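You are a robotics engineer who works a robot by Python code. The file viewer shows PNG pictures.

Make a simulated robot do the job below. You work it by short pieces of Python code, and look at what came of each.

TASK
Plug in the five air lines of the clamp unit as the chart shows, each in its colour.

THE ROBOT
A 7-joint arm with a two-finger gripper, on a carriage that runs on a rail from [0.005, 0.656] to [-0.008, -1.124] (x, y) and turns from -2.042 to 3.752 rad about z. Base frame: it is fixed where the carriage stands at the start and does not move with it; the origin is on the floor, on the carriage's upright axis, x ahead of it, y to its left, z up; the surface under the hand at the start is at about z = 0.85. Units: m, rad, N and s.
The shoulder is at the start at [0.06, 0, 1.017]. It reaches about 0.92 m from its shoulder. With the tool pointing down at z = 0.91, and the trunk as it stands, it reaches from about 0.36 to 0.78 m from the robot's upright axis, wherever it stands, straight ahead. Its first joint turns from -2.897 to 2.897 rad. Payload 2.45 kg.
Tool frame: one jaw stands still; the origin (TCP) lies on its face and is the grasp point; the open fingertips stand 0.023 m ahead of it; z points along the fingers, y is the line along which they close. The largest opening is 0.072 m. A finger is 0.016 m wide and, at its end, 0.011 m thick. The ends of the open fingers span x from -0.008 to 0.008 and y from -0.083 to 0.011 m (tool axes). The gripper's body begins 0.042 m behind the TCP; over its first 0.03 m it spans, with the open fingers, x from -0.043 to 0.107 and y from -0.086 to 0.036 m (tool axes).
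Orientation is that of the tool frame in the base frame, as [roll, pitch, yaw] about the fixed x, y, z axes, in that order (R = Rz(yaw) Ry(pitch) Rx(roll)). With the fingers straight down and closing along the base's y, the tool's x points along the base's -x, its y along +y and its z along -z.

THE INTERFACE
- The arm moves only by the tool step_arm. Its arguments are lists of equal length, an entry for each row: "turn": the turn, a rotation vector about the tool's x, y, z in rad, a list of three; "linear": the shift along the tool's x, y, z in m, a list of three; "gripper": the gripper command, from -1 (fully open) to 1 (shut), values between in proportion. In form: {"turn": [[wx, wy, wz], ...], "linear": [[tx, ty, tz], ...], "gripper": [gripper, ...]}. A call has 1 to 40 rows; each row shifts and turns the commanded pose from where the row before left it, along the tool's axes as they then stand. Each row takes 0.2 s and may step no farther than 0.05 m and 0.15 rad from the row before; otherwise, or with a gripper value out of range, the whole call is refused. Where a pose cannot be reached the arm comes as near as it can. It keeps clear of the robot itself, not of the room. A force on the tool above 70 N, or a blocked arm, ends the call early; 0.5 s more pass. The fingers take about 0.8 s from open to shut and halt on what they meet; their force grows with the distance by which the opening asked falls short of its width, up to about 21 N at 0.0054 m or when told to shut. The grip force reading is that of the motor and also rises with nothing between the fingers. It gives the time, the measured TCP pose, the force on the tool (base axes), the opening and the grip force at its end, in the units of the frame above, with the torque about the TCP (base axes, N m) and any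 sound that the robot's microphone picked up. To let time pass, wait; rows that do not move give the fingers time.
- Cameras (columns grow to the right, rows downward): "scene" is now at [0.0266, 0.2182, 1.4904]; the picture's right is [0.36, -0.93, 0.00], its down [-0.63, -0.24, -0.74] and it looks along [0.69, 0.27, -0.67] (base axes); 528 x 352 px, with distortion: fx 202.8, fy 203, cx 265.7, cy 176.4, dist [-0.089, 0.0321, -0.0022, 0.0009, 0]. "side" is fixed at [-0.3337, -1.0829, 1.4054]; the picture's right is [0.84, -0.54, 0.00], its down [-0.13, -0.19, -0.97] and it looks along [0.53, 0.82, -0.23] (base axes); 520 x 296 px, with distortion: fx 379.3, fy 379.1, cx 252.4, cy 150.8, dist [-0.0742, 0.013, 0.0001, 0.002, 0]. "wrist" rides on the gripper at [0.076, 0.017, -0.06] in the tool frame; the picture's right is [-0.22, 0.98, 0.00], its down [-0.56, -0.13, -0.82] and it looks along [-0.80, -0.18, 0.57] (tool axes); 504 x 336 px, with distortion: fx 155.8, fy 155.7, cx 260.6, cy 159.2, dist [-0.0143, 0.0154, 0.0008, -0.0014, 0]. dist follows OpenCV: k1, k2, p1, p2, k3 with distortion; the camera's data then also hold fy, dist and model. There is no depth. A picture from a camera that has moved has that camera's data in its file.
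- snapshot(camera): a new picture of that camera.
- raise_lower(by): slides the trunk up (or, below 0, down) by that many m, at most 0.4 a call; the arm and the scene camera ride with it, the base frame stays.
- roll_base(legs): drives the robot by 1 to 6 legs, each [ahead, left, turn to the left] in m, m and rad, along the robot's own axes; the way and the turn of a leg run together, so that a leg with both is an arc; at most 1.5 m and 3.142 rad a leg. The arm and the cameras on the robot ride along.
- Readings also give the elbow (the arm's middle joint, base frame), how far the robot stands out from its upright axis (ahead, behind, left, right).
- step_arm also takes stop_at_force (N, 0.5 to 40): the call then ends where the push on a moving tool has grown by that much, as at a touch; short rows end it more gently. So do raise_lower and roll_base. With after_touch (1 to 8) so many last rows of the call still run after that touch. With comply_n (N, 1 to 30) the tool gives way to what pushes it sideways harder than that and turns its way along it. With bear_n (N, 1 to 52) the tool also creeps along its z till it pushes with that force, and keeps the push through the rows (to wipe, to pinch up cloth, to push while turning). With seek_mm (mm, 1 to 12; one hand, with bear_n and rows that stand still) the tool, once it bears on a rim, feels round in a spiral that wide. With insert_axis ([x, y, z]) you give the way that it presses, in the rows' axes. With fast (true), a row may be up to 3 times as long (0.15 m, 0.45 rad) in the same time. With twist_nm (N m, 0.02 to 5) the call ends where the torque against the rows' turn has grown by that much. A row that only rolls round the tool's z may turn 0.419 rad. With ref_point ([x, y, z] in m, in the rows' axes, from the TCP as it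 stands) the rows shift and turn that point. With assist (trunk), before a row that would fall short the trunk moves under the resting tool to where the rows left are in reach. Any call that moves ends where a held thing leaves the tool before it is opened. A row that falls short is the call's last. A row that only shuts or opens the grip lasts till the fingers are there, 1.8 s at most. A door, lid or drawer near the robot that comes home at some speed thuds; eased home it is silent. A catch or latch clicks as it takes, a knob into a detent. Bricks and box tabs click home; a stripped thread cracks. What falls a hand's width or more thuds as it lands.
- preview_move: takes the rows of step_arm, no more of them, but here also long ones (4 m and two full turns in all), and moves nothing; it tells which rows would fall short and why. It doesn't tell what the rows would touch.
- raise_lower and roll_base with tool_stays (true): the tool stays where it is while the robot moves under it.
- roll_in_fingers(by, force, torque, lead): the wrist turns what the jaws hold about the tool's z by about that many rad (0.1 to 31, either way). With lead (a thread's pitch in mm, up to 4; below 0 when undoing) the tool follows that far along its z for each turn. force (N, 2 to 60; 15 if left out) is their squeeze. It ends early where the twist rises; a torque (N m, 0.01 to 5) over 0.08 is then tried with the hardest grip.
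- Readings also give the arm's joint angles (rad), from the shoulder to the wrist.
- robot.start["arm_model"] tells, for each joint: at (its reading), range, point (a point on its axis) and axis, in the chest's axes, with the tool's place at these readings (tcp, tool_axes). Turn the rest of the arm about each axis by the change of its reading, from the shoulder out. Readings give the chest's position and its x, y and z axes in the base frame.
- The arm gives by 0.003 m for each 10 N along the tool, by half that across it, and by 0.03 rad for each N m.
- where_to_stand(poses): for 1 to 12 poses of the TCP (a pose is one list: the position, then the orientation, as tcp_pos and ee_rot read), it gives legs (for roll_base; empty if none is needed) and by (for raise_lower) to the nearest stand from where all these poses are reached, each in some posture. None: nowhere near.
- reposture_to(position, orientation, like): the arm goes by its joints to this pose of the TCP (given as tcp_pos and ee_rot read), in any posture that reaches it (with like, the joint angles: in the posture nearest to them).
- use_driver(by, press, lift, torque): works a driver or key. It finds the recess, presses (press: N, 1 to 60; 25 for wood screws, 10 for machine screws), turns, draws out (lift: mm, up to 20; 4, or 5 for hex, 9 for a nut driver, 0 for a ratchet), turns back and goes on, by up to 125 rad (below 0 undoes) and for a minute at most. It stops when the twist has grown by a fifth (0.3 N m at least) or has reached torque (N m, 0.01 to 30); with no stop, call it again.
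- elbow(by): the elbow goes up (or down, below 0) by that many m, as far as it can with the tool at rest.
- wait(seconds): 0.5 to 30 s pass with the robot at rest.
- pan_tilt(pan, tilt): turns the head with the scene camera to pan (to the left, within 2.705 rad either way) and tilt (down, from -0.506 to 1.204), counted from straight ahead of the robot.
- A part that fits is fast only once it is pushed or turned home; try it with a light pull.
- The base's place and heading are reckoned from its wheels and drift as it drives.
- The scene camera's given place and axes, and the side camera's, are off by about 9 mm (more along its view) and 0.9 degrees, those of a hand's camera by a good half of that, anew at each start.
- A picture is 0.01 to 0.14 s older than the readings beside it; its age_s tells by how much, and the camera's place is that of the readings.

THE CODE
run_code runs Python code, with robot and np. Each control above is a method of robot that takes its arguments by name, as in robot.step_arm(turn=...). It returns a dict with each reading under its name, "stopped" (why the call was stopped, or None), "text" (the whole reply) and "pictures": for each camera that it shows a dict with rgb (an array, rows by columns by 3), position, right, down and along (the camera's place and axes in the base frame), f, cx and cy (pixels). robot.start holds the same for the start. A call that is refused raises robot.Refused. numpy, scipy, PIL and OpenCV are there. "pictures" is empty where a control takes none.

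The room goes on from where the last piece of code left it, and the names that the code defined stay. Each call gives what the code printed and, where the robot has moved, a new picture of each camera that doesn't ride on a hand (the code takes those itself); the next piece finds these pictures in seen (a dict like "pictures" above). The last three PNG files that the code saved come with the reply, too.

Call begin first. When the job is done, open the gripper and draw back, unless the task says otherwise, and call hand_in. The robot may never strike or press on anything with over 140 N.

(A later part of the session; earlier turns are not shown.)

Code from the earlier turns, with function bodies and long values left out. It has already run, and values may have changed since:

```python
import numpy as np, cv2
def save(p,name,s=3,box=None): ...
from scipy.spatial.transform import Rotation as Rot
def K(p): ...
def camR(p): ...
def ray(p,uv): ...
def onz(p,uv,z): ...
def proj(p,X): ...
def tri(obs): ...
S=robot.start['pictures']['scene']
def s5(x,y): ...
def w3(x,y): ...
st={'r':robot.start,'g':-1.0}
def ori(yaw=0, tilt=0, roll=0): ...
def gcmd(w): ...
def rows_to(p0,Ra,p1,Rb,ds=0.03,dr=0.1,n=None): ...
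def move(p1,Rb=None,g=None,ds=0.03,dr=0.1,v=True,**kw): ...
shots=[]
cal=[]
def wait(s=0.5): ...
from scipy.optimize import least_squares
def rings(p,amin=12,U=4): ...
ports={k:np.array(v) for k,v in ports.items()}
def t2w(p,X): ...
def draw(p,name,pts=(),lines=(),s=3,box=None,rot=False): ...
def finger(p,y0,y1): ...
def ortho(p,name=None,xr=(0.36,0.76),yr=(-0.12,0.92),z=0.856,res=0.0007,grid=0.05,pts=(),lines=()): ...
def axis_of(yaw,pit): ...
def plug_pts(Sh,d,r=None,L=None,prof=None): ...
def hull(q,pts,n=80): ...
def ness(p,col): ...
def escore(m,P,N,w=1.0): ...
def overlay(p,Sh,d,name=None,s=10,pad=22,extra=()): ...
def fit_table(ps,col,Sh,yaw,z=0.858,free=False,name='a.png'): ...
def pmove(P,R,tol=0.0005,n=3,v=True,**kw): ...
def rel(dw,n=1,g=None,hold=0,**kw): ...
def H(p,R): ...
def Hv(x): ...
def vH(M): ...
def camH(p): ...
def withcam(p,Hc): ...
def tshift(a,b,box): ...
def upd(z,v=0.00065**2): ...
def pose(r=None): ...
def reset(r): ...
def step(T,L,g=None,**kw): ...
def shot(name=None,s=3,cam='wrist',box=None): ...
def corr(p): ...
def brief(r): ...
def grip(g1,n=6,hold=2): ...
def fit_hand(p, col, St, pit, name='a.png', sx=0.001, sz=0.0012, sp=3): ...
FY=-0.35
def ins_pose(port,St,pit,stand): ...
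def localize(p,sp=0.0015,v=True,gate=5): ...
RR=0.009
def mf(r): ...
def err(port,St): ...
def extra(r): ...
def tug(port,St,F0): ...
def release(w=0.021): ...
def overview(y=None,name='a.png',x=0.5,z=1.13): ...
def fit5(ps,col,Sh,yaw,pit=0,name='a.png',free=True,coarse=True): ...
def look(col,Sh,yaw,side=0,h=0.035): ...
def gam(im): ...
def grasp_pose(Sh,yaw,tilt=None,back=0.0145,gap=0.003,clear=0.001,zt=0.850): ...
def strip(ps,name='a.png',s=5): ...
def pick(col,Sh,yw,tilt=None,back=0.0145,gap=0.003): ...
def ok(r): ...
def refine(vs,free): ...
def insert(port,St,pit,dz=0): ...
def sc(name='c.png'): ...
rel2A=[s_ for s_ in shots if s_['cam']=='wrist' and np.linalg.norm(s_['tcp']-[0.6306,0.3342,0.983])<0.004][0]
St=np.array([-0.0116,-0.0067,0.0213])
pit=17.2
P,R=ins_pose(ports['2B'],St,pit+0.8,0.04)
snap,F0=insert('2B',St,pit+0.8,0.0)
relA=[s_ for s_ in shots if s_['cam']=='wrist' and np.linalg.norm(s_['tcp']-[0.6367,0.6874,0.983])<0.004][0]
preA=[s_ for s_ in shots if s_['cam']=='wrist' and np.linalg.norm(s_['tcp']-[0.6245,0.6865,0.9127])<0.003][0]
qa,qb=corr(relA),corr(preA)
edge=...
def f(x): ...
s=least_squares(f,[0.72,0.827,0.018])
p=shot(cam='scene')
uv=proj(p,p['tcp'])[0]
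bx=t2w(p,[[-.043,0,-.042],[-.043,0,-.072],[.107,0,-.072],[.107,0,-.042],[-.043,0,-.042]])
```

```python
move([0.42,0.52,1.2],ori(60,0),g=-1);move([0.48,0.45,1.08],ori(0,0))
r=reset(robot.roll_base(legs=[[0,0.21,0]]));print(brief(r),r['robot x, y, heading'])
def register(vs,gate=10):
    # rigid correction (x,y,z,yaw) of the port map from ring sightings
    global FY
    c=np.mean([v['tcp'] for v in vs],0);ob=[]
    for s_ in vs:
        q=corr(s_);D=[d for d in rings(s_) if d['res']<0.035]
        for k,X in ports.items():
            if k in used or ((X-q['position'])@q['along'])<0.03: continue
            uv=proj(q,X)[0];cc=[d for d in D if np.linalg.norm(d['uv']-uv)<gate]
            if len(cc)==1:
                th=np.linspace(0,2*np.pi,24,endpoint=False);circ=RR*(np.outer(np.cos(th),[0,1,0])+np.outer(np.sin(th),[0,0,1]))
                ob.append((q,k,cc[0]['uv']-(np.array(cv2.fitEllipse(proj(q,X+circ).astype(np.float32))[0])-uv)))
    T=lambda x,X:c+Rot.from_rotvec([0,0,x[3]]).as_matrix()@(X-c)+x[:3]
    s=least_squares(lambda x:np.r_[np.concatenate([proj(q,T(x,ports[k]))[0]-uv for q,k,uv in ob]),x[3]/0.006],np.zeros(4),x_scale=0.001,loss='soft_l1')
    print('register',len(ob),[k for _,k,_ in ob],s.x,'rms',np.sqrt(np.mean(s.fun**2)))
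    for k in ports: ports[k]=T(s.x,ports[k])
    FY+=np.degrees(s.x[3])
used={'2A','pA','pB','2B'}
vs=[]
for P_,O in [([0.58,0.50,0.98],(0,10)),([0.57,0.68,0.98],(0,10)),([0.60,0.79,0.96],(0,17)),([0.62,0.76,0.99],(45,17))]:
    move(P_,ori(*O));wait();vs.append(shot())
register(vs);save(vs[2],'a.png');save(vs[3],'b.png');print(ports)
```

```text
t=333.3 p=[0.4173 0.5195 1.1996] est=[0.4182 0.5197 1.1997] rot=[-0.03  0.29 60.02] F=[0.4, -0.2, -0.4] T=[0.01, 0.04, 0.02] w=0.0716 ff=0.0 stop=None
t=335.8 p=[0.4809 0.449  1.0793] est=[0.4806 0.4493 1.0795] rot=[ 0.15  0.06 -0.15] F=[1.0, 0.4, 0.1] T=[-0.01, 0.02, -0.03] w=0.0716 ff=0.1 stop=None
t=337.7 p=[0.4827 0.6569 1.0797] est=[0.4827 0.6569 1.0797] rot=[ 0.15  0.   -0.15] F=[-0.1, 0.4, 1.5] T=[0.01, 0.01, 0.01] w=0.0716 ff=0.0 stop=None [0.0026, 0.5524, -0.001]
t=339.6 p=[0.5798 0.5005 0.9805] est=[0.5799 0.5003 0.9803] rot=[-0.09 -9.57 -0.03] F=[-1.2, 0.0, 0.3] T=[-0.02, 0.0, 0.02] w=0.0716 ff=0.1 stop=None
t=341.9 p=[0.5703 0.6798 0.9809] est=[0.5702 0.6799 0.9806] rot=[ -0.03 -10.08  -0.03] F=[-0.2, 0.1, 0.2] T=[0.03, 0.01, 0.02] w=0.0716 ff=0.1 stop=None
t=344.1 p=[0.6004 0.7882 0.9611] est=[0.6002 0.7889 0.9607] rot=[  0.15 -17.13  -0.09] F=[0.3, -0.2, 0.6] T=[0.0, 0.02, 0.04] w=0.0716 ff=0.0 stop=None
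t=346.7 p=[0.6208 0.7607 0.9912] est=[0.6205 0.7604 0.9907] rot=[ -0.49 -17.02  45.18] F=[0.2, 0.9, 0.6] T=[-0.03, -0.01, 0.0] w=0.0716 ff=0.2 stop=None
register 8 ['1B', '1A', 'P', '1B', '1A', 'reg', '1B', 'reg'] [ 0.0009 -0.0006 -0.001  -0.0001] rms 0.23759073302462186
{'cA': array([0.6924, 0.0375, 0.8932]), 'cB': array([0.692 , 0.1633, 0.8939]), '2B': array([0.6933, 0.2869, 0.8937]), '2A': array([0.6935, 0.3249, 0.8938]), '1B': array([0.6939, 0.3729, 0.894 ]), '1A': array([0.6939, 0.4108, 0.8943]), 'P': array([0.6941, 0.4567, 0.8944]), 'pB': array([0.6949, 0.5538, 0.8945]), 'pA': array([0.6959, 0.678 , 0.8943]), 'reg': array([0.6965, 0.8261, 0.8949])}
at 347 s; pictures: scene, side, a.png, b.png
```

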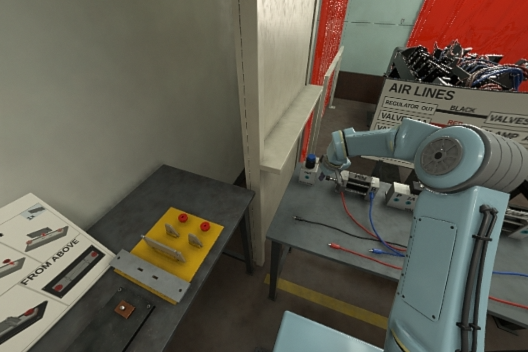

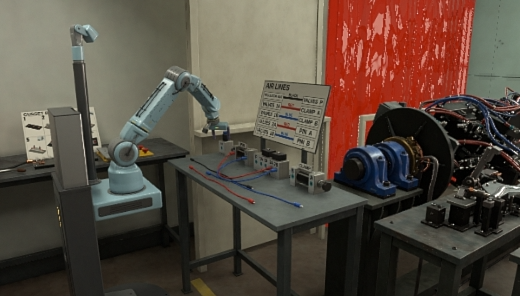

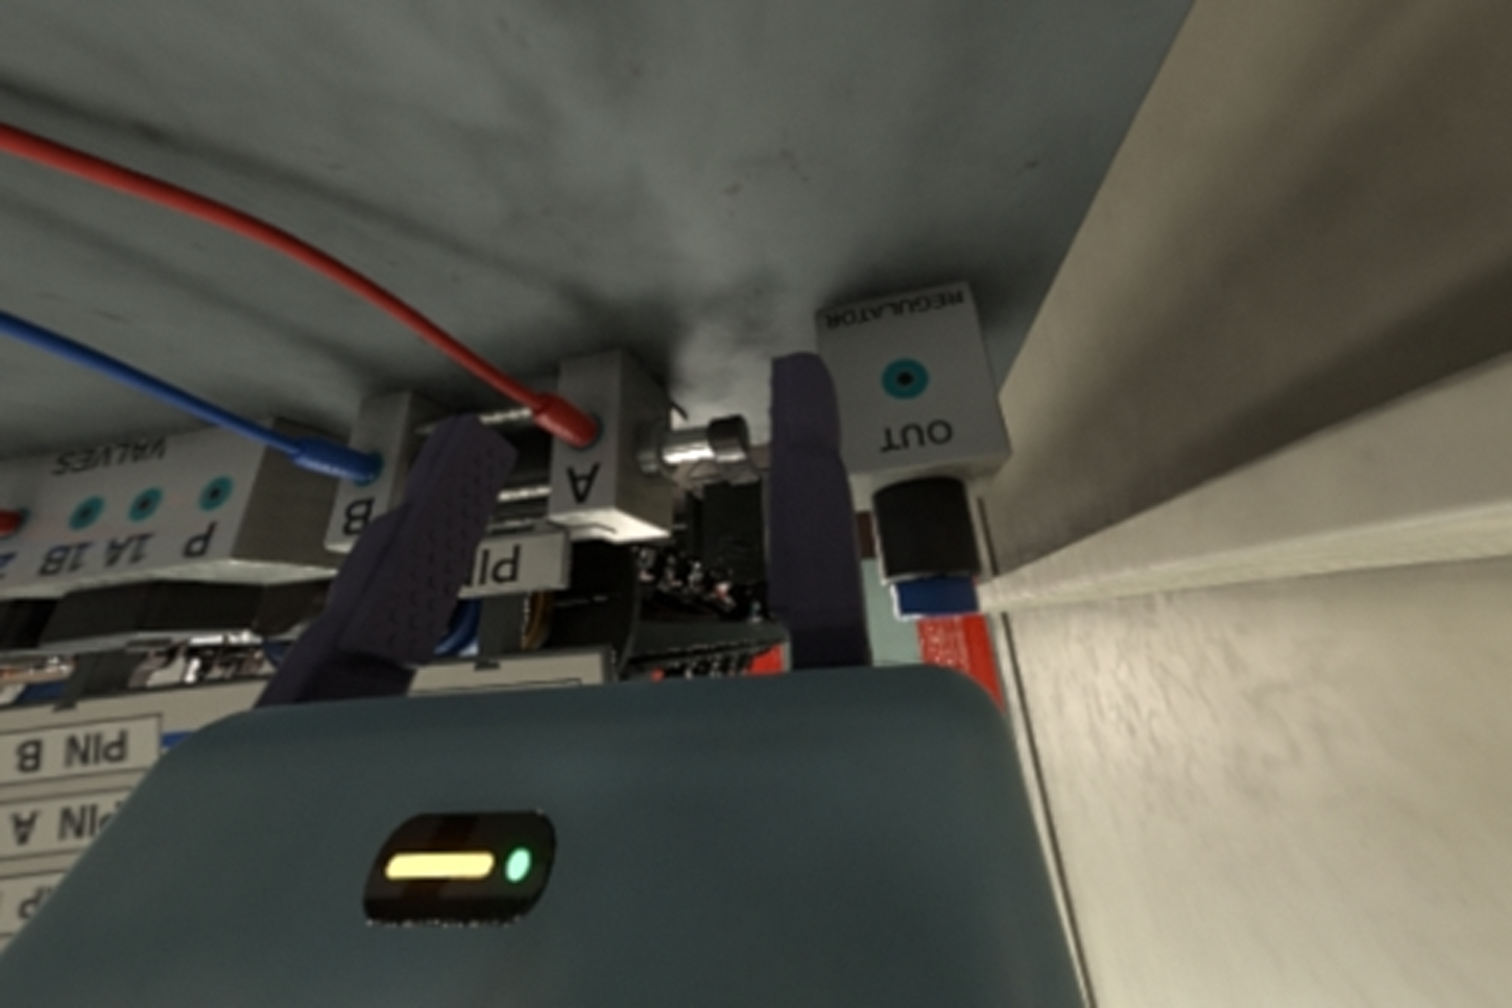

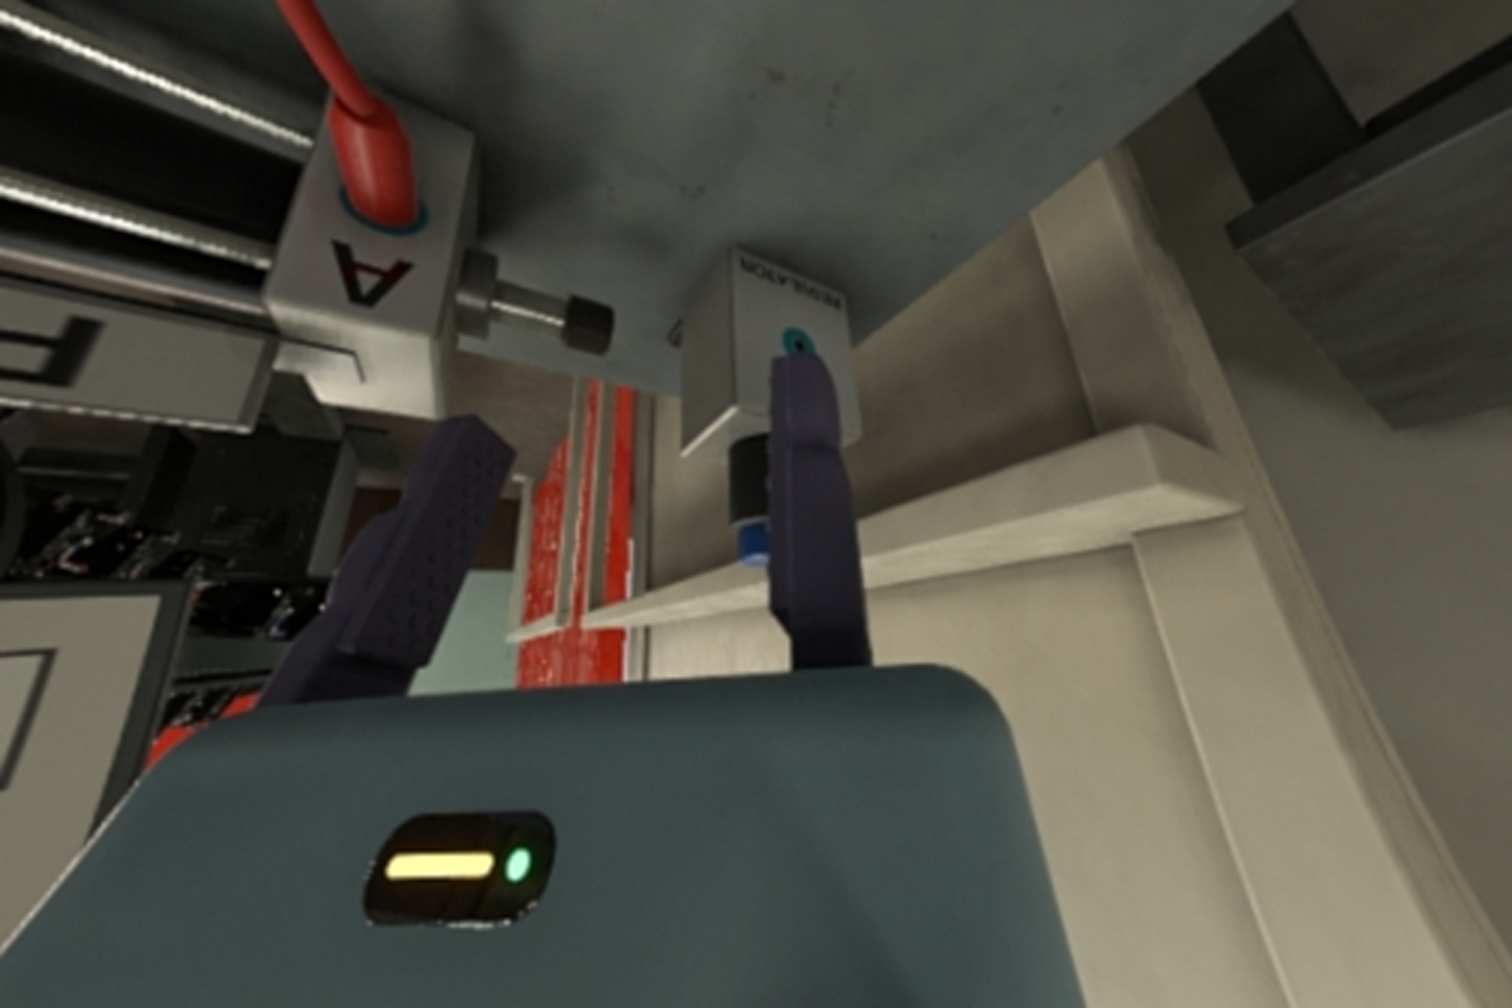

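```python
qc,qd=corr(vs[2]),corr(vs[3])
edge+=[(qc,(874,497)),(qc,(883,578)),(qc,(964,485)),(qc,(980,570)),(qd,(728,455)),(qd,(729,520))]
s=least_squares(f,[0.72,0.827,0.018]);print(s.x,s.fun)
for q,uv in [(qc,(930,577)),(qc,(938,610))]:
    o,d=ray(q,w3(*uv));t=np.linspace(0,0.3,600);X=o+np.outer(t,d);rr=np.linalg.norm(X[:,:2]-s.x[:2],axis=1);i=np.argmax(rr<s.x[2]);print(X[i])
print('ledge',tri([(qd,w3(1165,484)),(S,s5(160,462))]))
move([0.52,0.76,1.0],ori(70,5))
(Sh,yw,pt),vs=look('black',[0.498,0.822],90)
```

```text
[0.725  0.8265 0.0201] [ 0.0224  0.2297 -0.3997 -1.4209 -1.49   -0.3402  1.4926  1.2384 -1.0249  0.0615 -0.1232 -0.7475  1.0176  1.4842]
[0.7054 0.8239 0.9759]
[0.7055 0.8248 0.9882]
ledge (array([0.609 , 0.9177, 0.9813]), [array([-1.2,  1.7]), array([-0.1,  0.4])])
t=348.6 p=[0.5191 0.7584 0.9982] est=[0.5194 0.759  0.9989] rot=[ 0.38 -5.04 70.11] F=[0.7, 0.2, 0.1] T=[0.01, -0.02, 0.0] w=0.0716 ff=0.0 stop=None
fit [0.4968 0.8221 0.858 ] yaw 92.4 pitch 0.0 score 0.392
t=352.1 p=[0.4878 0.8018 0.9107] est=[0.4876 0.8019 0.9105] rot=[ -0.03 -17.19  92.51] F=[-0.4, 0.1, -0.7] T=[-0.02, 0.02, 0.0] w=0.0276 ff=0.2 stop=None
fit [0.4969 0.8229 0.857 ] yaw 93.2 pitch 2.4 score 0.382
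at 353 s; pictures: scene, side, b.png, a.png
```

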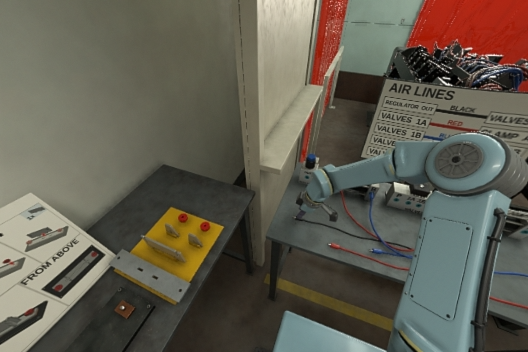

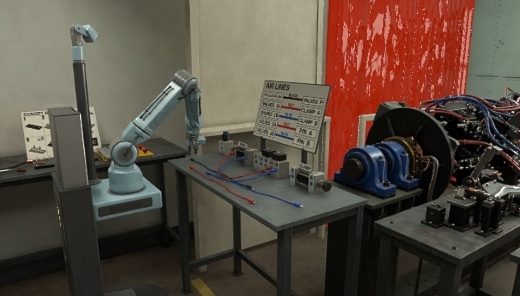

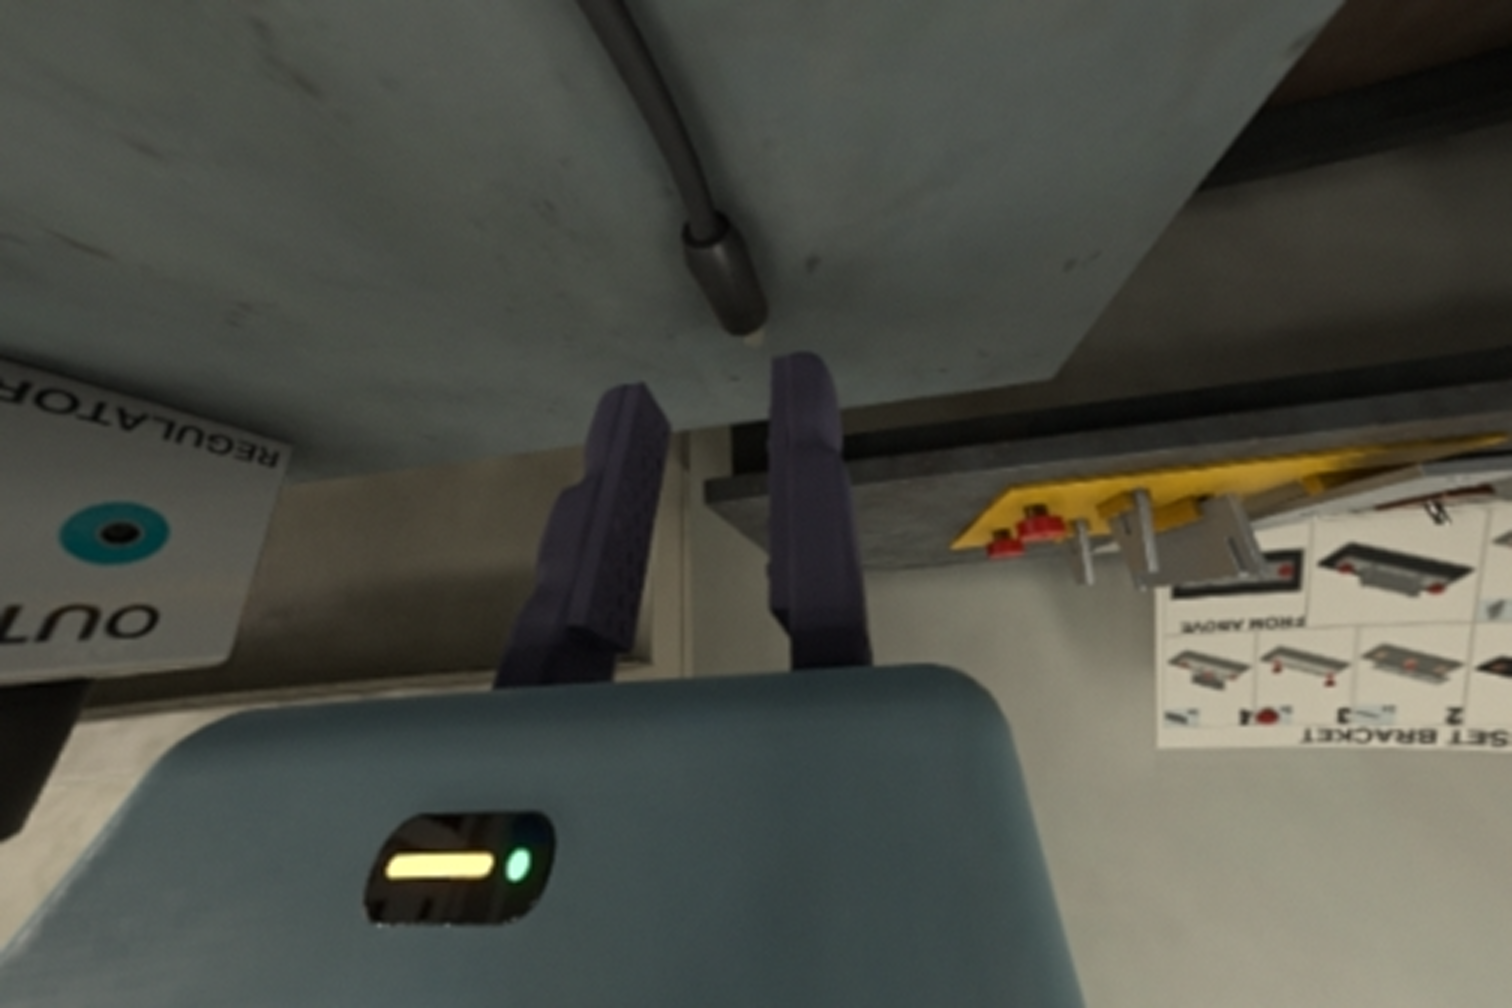

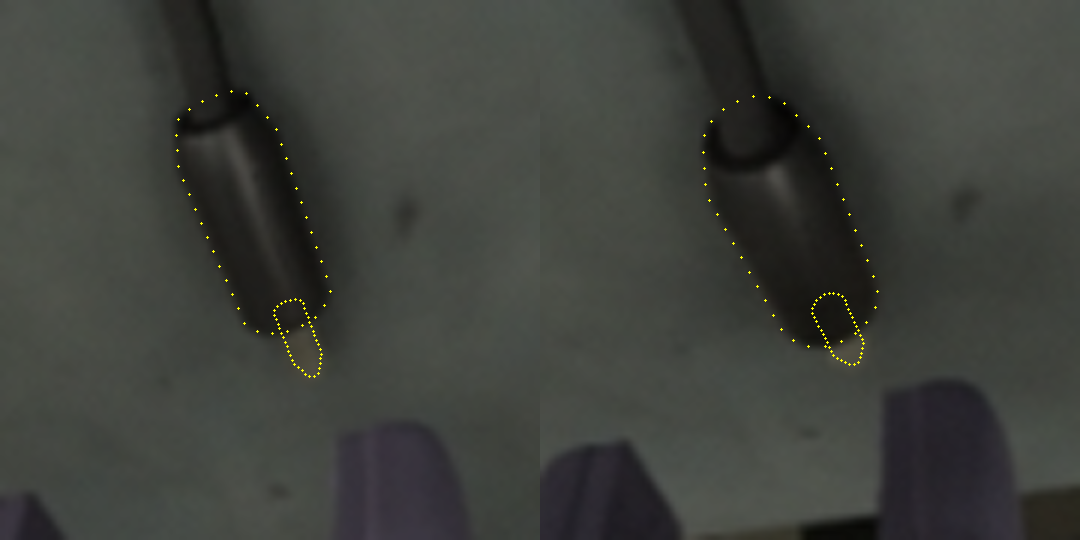

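```python
St,pit=pick('black',Sh,yw,tilt=20,back=0.0155)
ok(rel([0,0,0.035],n=7))
ok(move([0.56,0.83,0.915],ori(45,pit),ds=0.008,dr=0.05,stop_at_force=4))
P,R=ins_pose(ports['reg'],St,pit,0.05)
ok(move(P,R,ds=0.008,dr=0.05,stop_at_force=4));wait();p=shot('b.png')
localize(p);print(err('reg',St));fit_hand(p,'black',St,pit,name='c.png')
```

```text
touch [0.4885, 0.8011, 0.8745] [0.0, 0.0, 0.3] [-0.02, -0.04, -0.05] True
width 0.0143 7.7 [ 0.   -0.15 -0.13]
width 0.0137 20.9 [-0.07  0.07 -0.06]
St [-0.0146 -0.0069  0.0237] 19.852293715866494
lift 0.0137 None
wait 0.0137 None
t=368.5 p=[0.5602 0.8316 0.9165] est=[0.5601 0.831  0.9159] rot=[ -0.26 -20.    45.13] F=[0.4, -0.5, -0.4] T=[0.0, 0.0, 0.04] w=0.0137 ff=20.8 stop=None
t=372.2 p=[0.6246 0.8318 0.9126] est=[0.6247 0.8323 0.9125] rot=[  0.55 -19.82  -0.44] F=[0.0, 0.0, -0.9] T=[-0.04, -0.02, 0.03] w=0.0137 ff=20.8 stop=None
no rings
[-50.2314  -0.5006  -0.4849]
hand fit [-0.0128 -0.0069  0.0251] pit 23.3 [-1.1796  0.9599  3.4641] 0.258
at 373 s; pictures: scene, side, a.png, b.png, c.png
```

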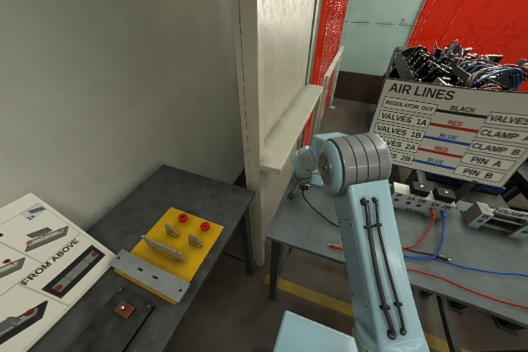

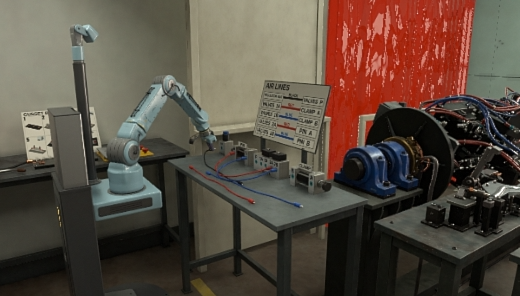

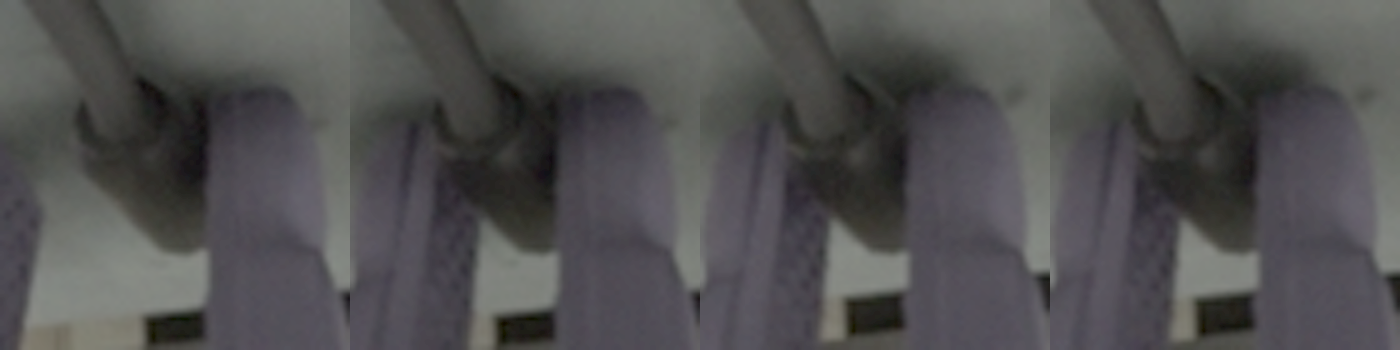

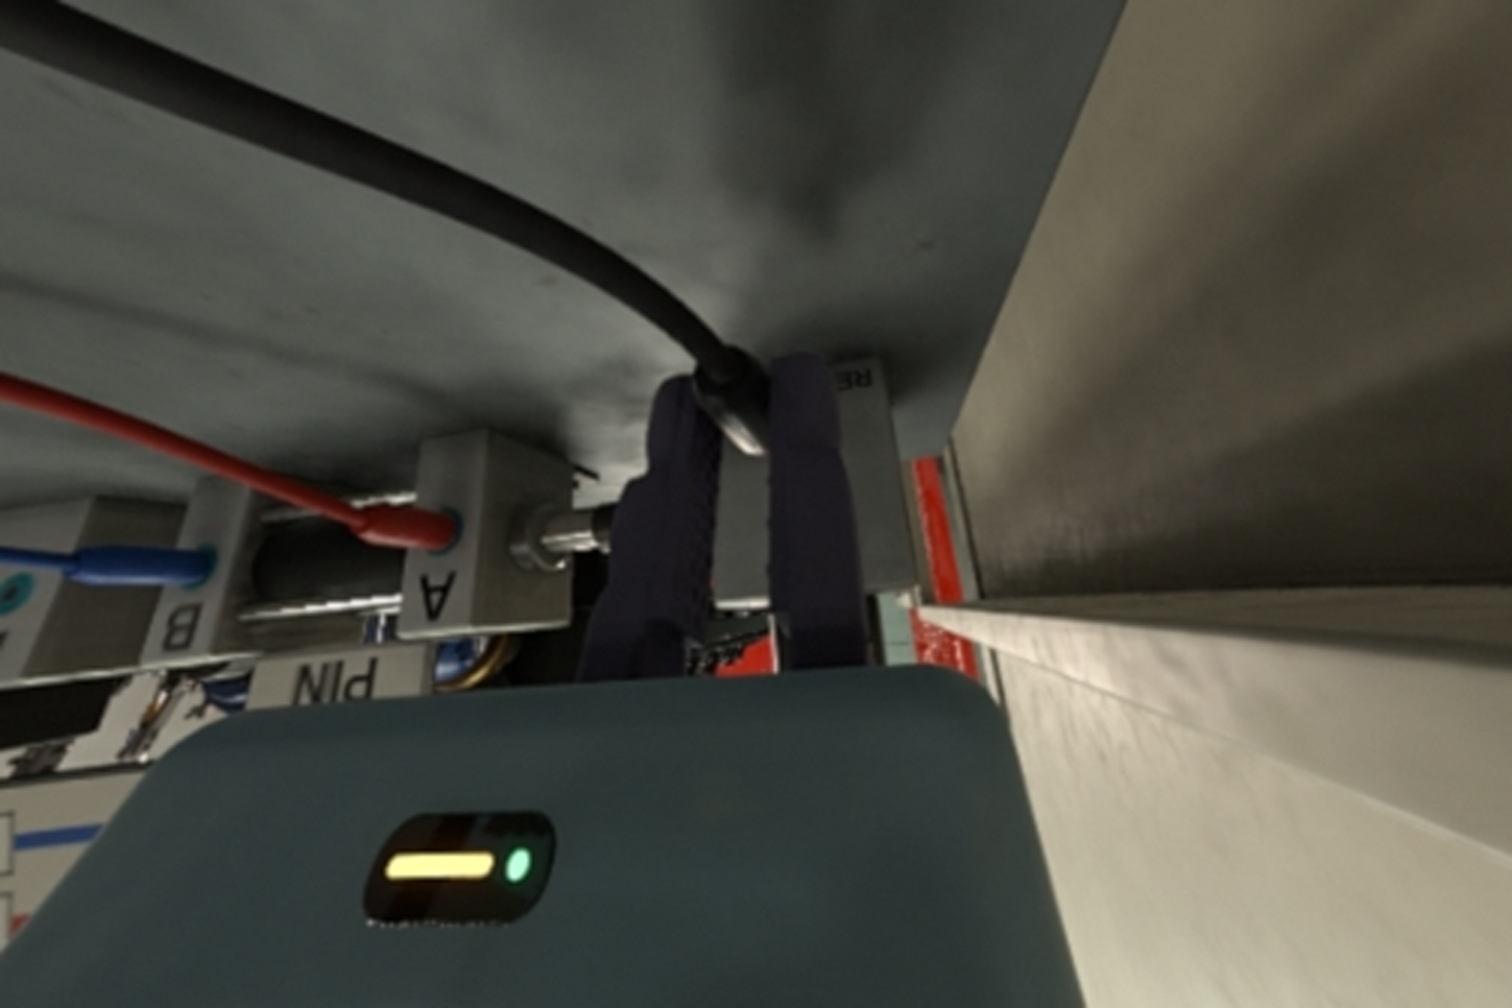

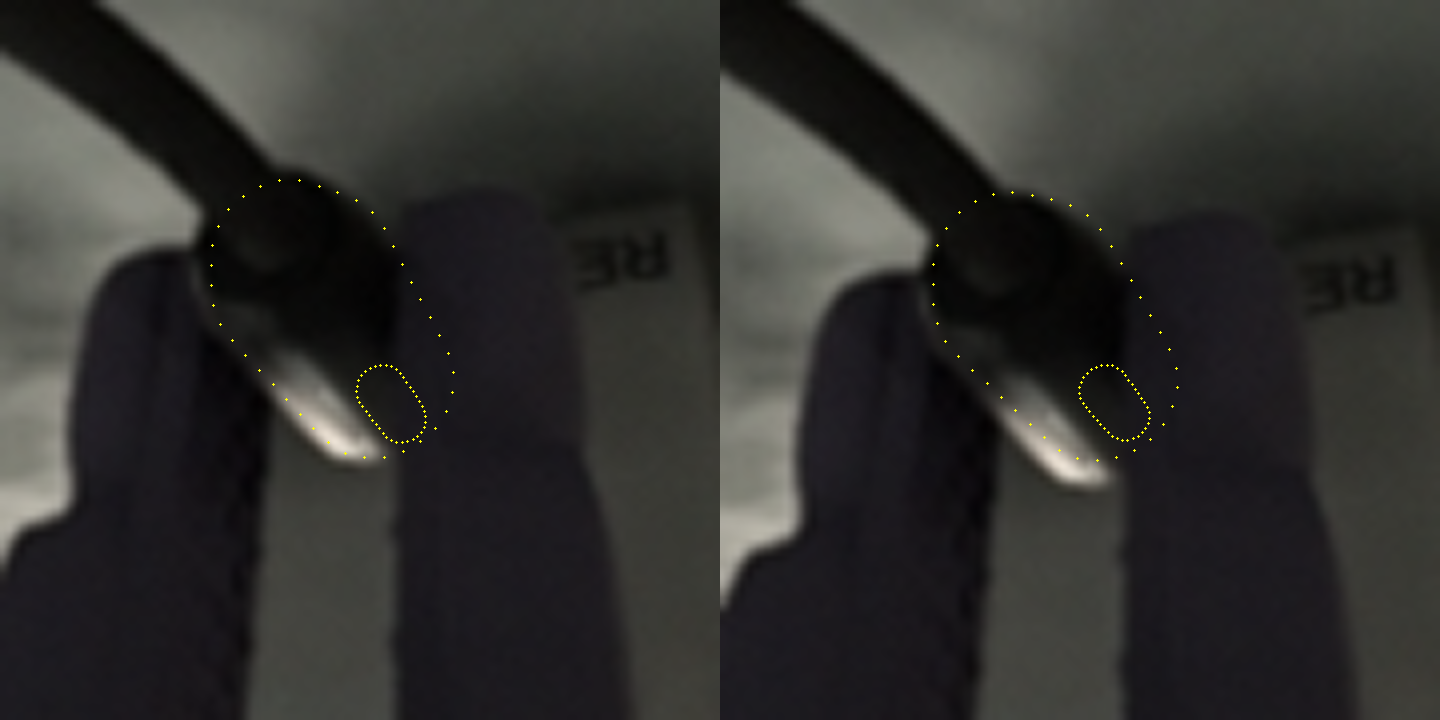

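```python
St=np.array([-0.0134,-0.0069,0.0232])
P,R=ins_pose(ports['reg'],St,pit,0.024)
ok(move(P+[0,-0.022,0],R,ds=0.008));wait();p=shot('a.png');localize(p);print(err('reg',St))
snap,F0=insert('reg',St,pit,0.0);print(snap,st['r']['ft_torque'])
shot('b.png');
```

```text
t=378.1 p=[0.6522 0.8115 0.9114] est=[0.6521 0.8113 0.9119] rot=[ -0.03 -20.05  -0.15] F=[-0.5, 0.2, 0.1] T=[0.01, 0.01, 0.01] w=0.0137 ff=21.0 stop=None
no rings
[-24.0383 -21.6399  -0.616 ]
no rings
[-22.    0.4   0.2]
no rings
[-17.7   0.1  -0.1]
no rings
start [-14.8  -0.2  -0.2] [-0.05 -0.02  0.04]
no rings
0 [-13.7  -0.   -0. ] [-0.55 -0.59 -0.01] {}
no rings
1 [-12.    0.1  -0.4] [ 0.08 -0.22 -0.98] {}
no rings
2 [-10.5   0.4  -0.2] [-0.61  1.56 -0.62] {}
no rings
3 [-8.9  0.3 -0.5] [-1.93  2.19 -0.61] {}
no rings
4 [-8.7  0.6 -0.9] [-2.62  1.81  0.03] {}
no rings
5 [-8.4 -0.  -0.8] [-4.57  1.51 -0.18] {}
no rings
6 [-5.8  0.4 -0.5] [-4.06  2.15 -0.3 ] {}
no rings
7 [-5.9  0.7 -0.7] [-5.56  0.87 -0.36] {}
no rings
8 [-4.7  0.5 -1.1] [-9.29  0.51 -0.07] {}
no rings
9 [-4.1  0.1 -0.1] [-11.42   0.48   0.23] {}
no rings
10 [-3.3  0.6 -0.2] [-13.55  -0.64   0.77] {}
no rings
11 [-1.3  0.  -0.3] [-9.97  0.63  0.85] {'heard': 'snap'}
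no rings
12 [ 0.5  0.3 -0.5] [-11.32  -0.23   0.44] {}
no rings
13 [ 0.5  0.4 -0.3] [-14.59  -0.75   0.3 ] {}
True [0.01, 0.21, -0.1]
at 397 s; pictures: scene, side, a.png, b.png
```

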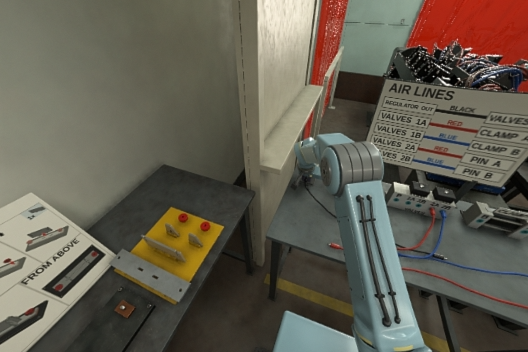

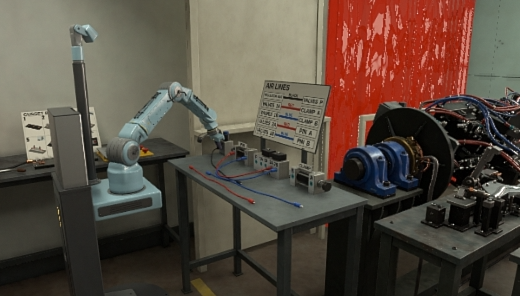

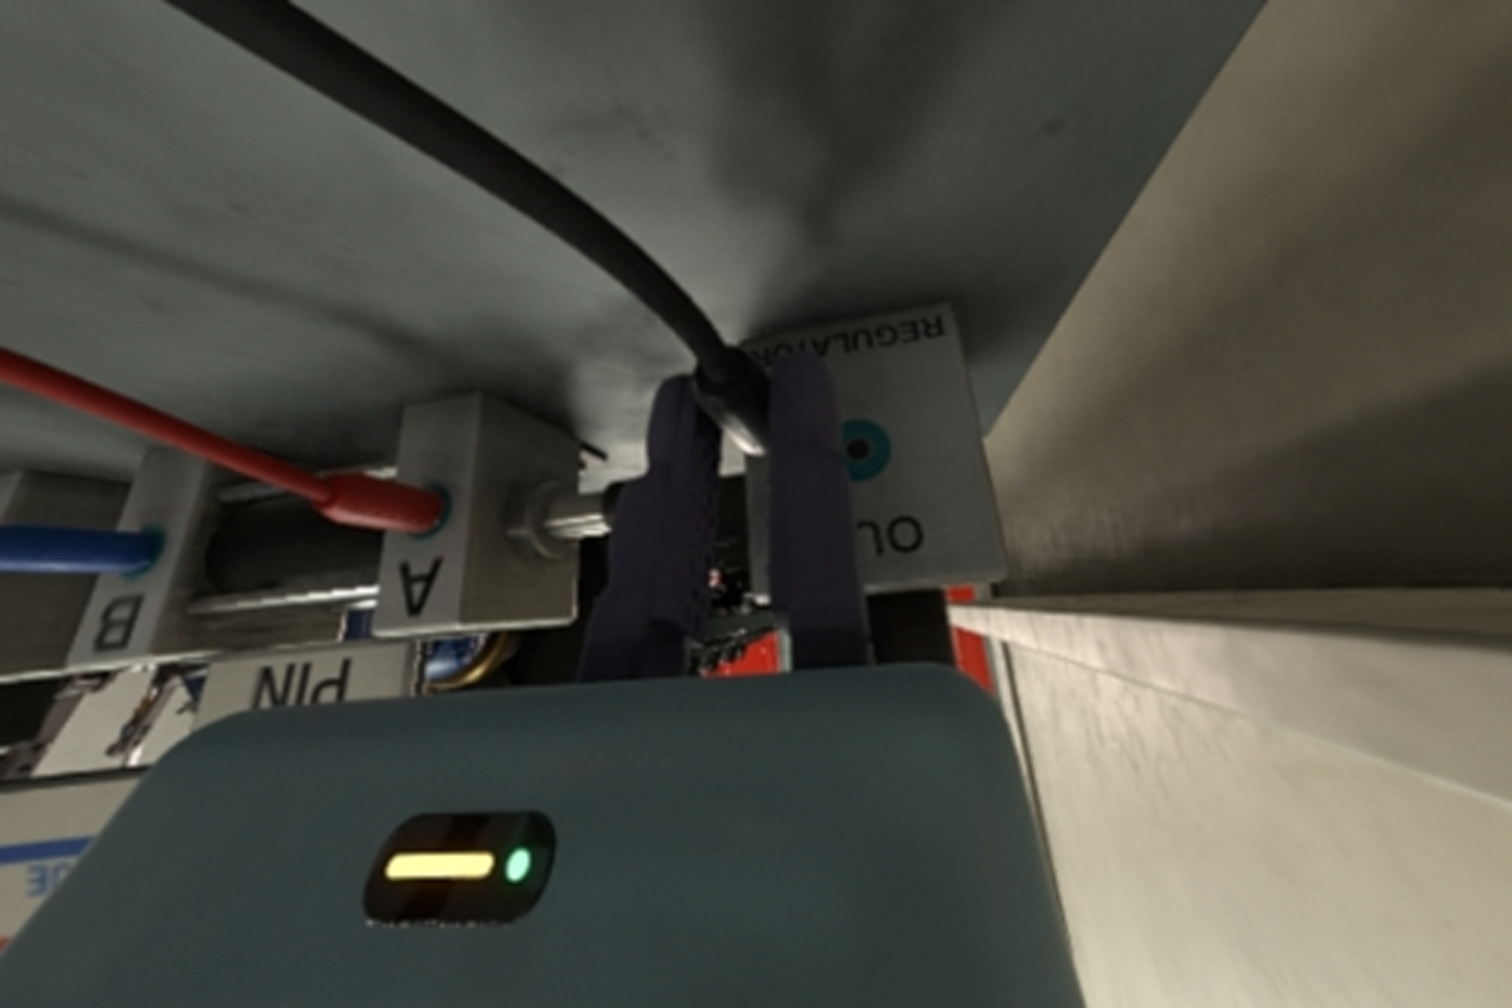

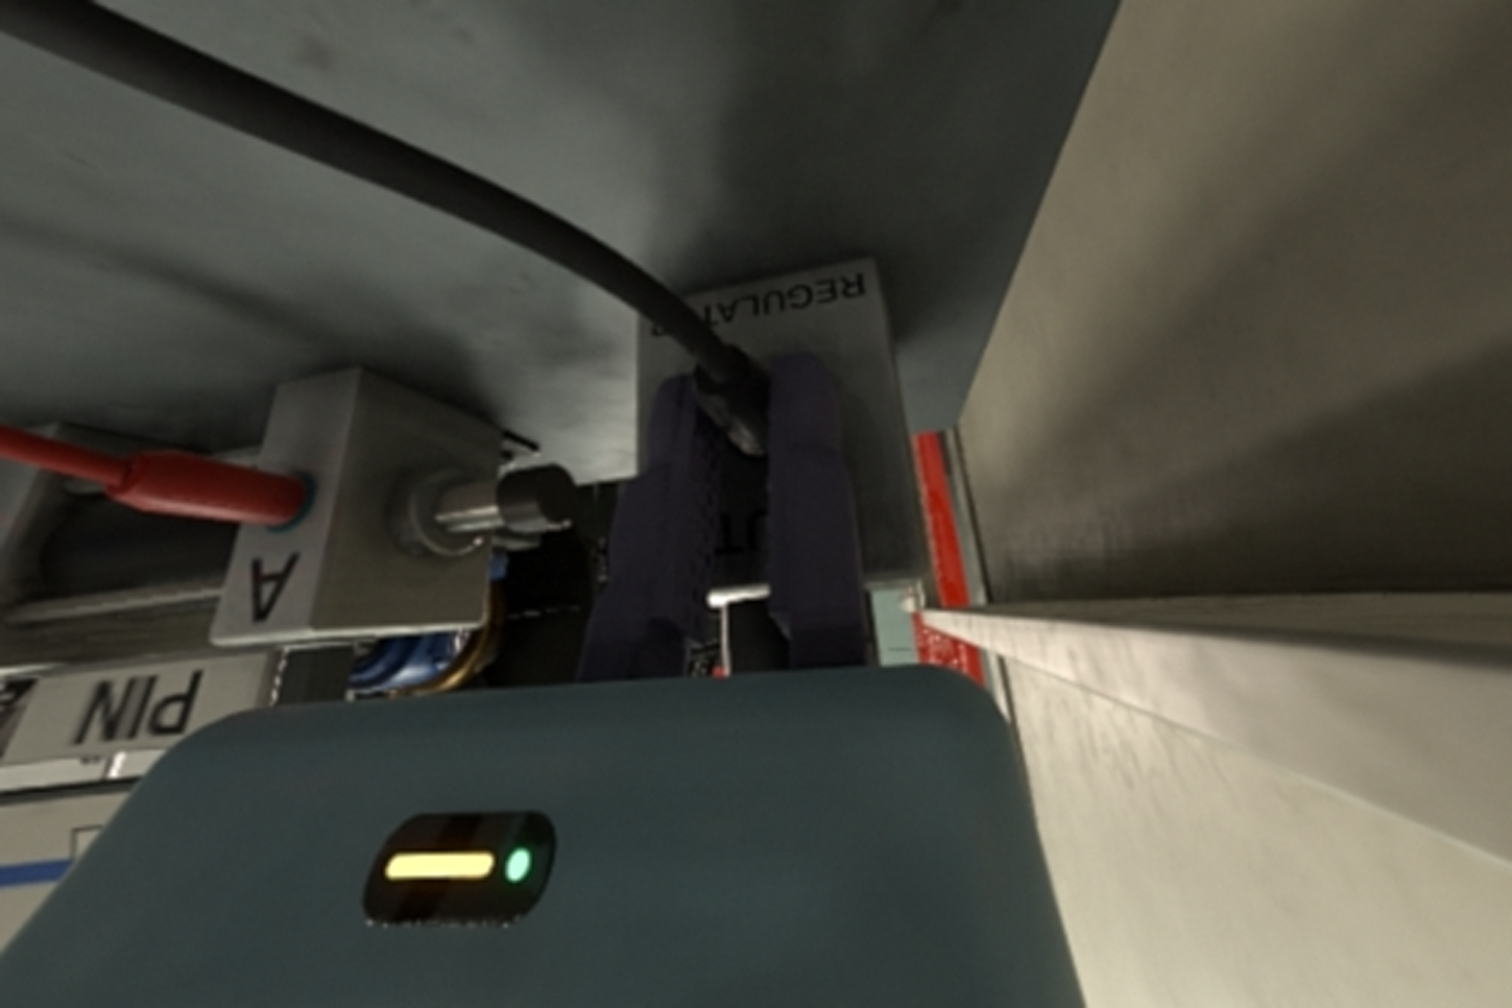

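```python
tug('reg',St,F0)
grip(gcmd(0.021),3,2);_,R=pose();rel(R@[0,0.0025,0]);rel([-0.014,0,0.025],n=4);print(brief(rel([-0.04,-0.01,0.04],n=3)))
used.add('reg');wait();shot('b.png');move([0.55,0.72,1.05],ori(0,0));p=overview(0.52)
```

```text
no rings
tug 5 [ 5.    2.44 -0.13] [ 0.6 -0.1 -0. ] {}
[-0.58  2.18  0.43]
t=407.6 p=[0.6228 0.8252 0.9774] est=[0.6235 0.8256 0.9774] rot=[  0.03 -19.65  -0.49] F=[0.8, -0.2, 0.1] T=[0.0, 0.03, 0.01] w=0.0212 ff=0.1 stop=None
t=409.5 p=[0.5493 0.7212 1.0497] est=[0.5496 0.7207 1.0498] rot=[-0.03 -0.29  0.21] F=[0.3, 0.1, 0.0] T=[0.01, 0.01, 0.0] w=0.0212 ff=0.0 stop=None
t=411.6 p=[0.4996 0.5188 1.1294] est=[0.4997 0.5192 1.1296] rot=[-0.15 20.23 -0.15] F=[0.0, 0.4, 0.0] T=[0.0, -0.01, -0.02] w=0.072 ff=0.1 stop=None
at 412 s; pictures: scene, side, b.png, a.png
```

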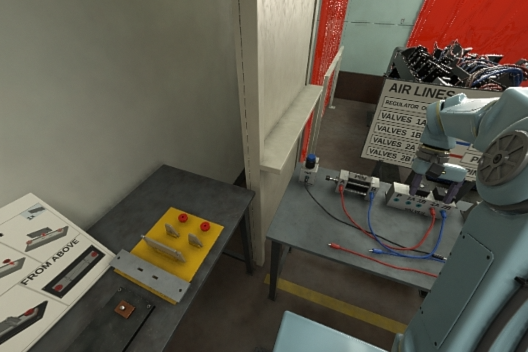

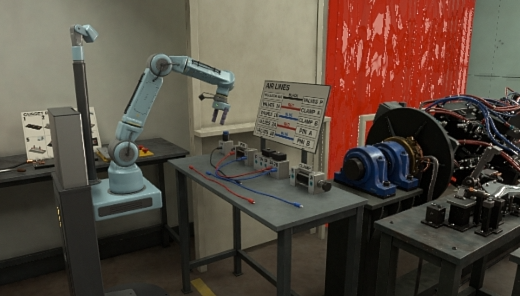

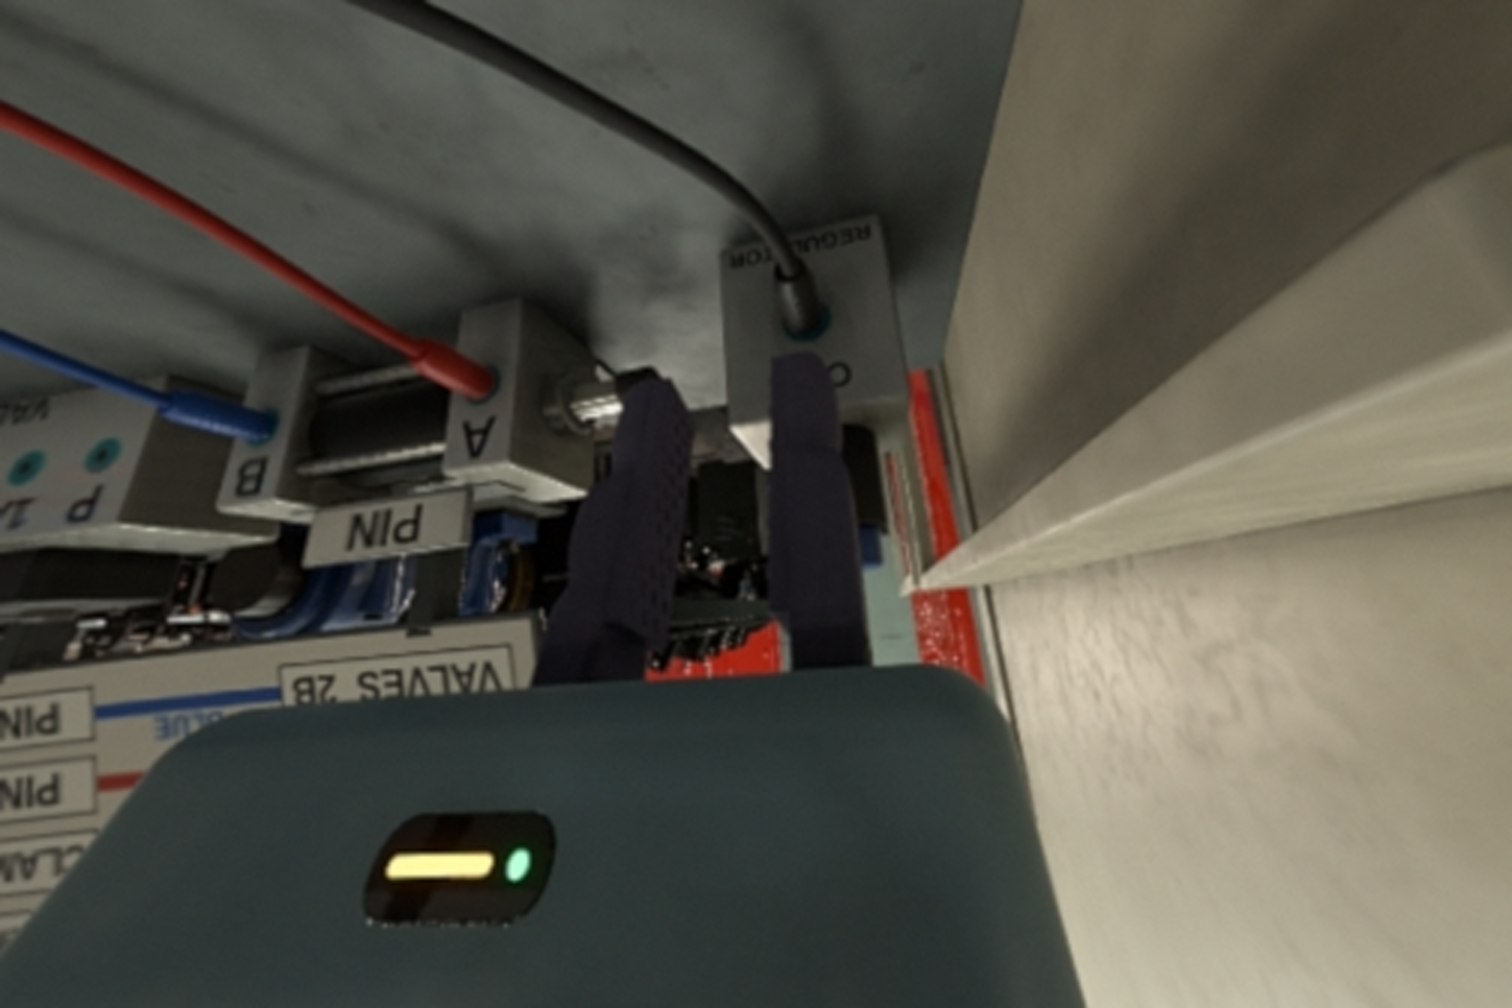

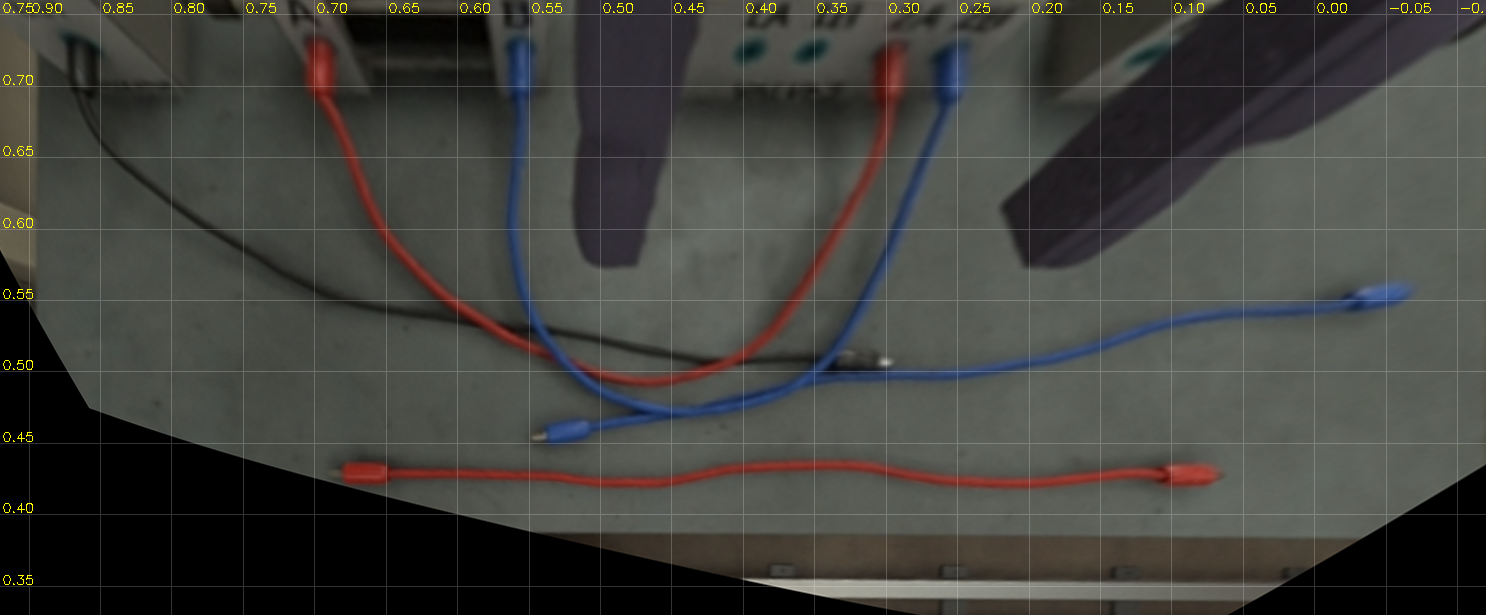

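```python
move([0.53,0.46,1.02],ori(-60,0));move([0.53,0.43,0.965],ori(-90,0));wait();p=shot('b.png')
ortho(p,'a.png',xr=(0.42,0.68),yr=(0.24,0.56),z=0.854,res=0.0003,grid=0.02);
```

```text
t=414.7 p=[0.5299 0.4609 1.0226] est=[0.5299 0.4606 1.0216] rot=[  0.03   0.11 -59.79] F=[0.3, -1.1, 0.5] T=[0.01, 0.01, 0.0] w=0.072 ff=0.1 stop=None
t=416.3 p=[0.532  0.4303 0.9644] est=[0.5313 0.4302 0.9646] rot=[  0.03   0.11 -90.45] F=[0.9, -0.4, -0.1] T=[0.0, -0.03, 0.0] w=0.072 ff=0.1 stop=None
at 417 s; pictures: scene, side, b.png, a.png
```

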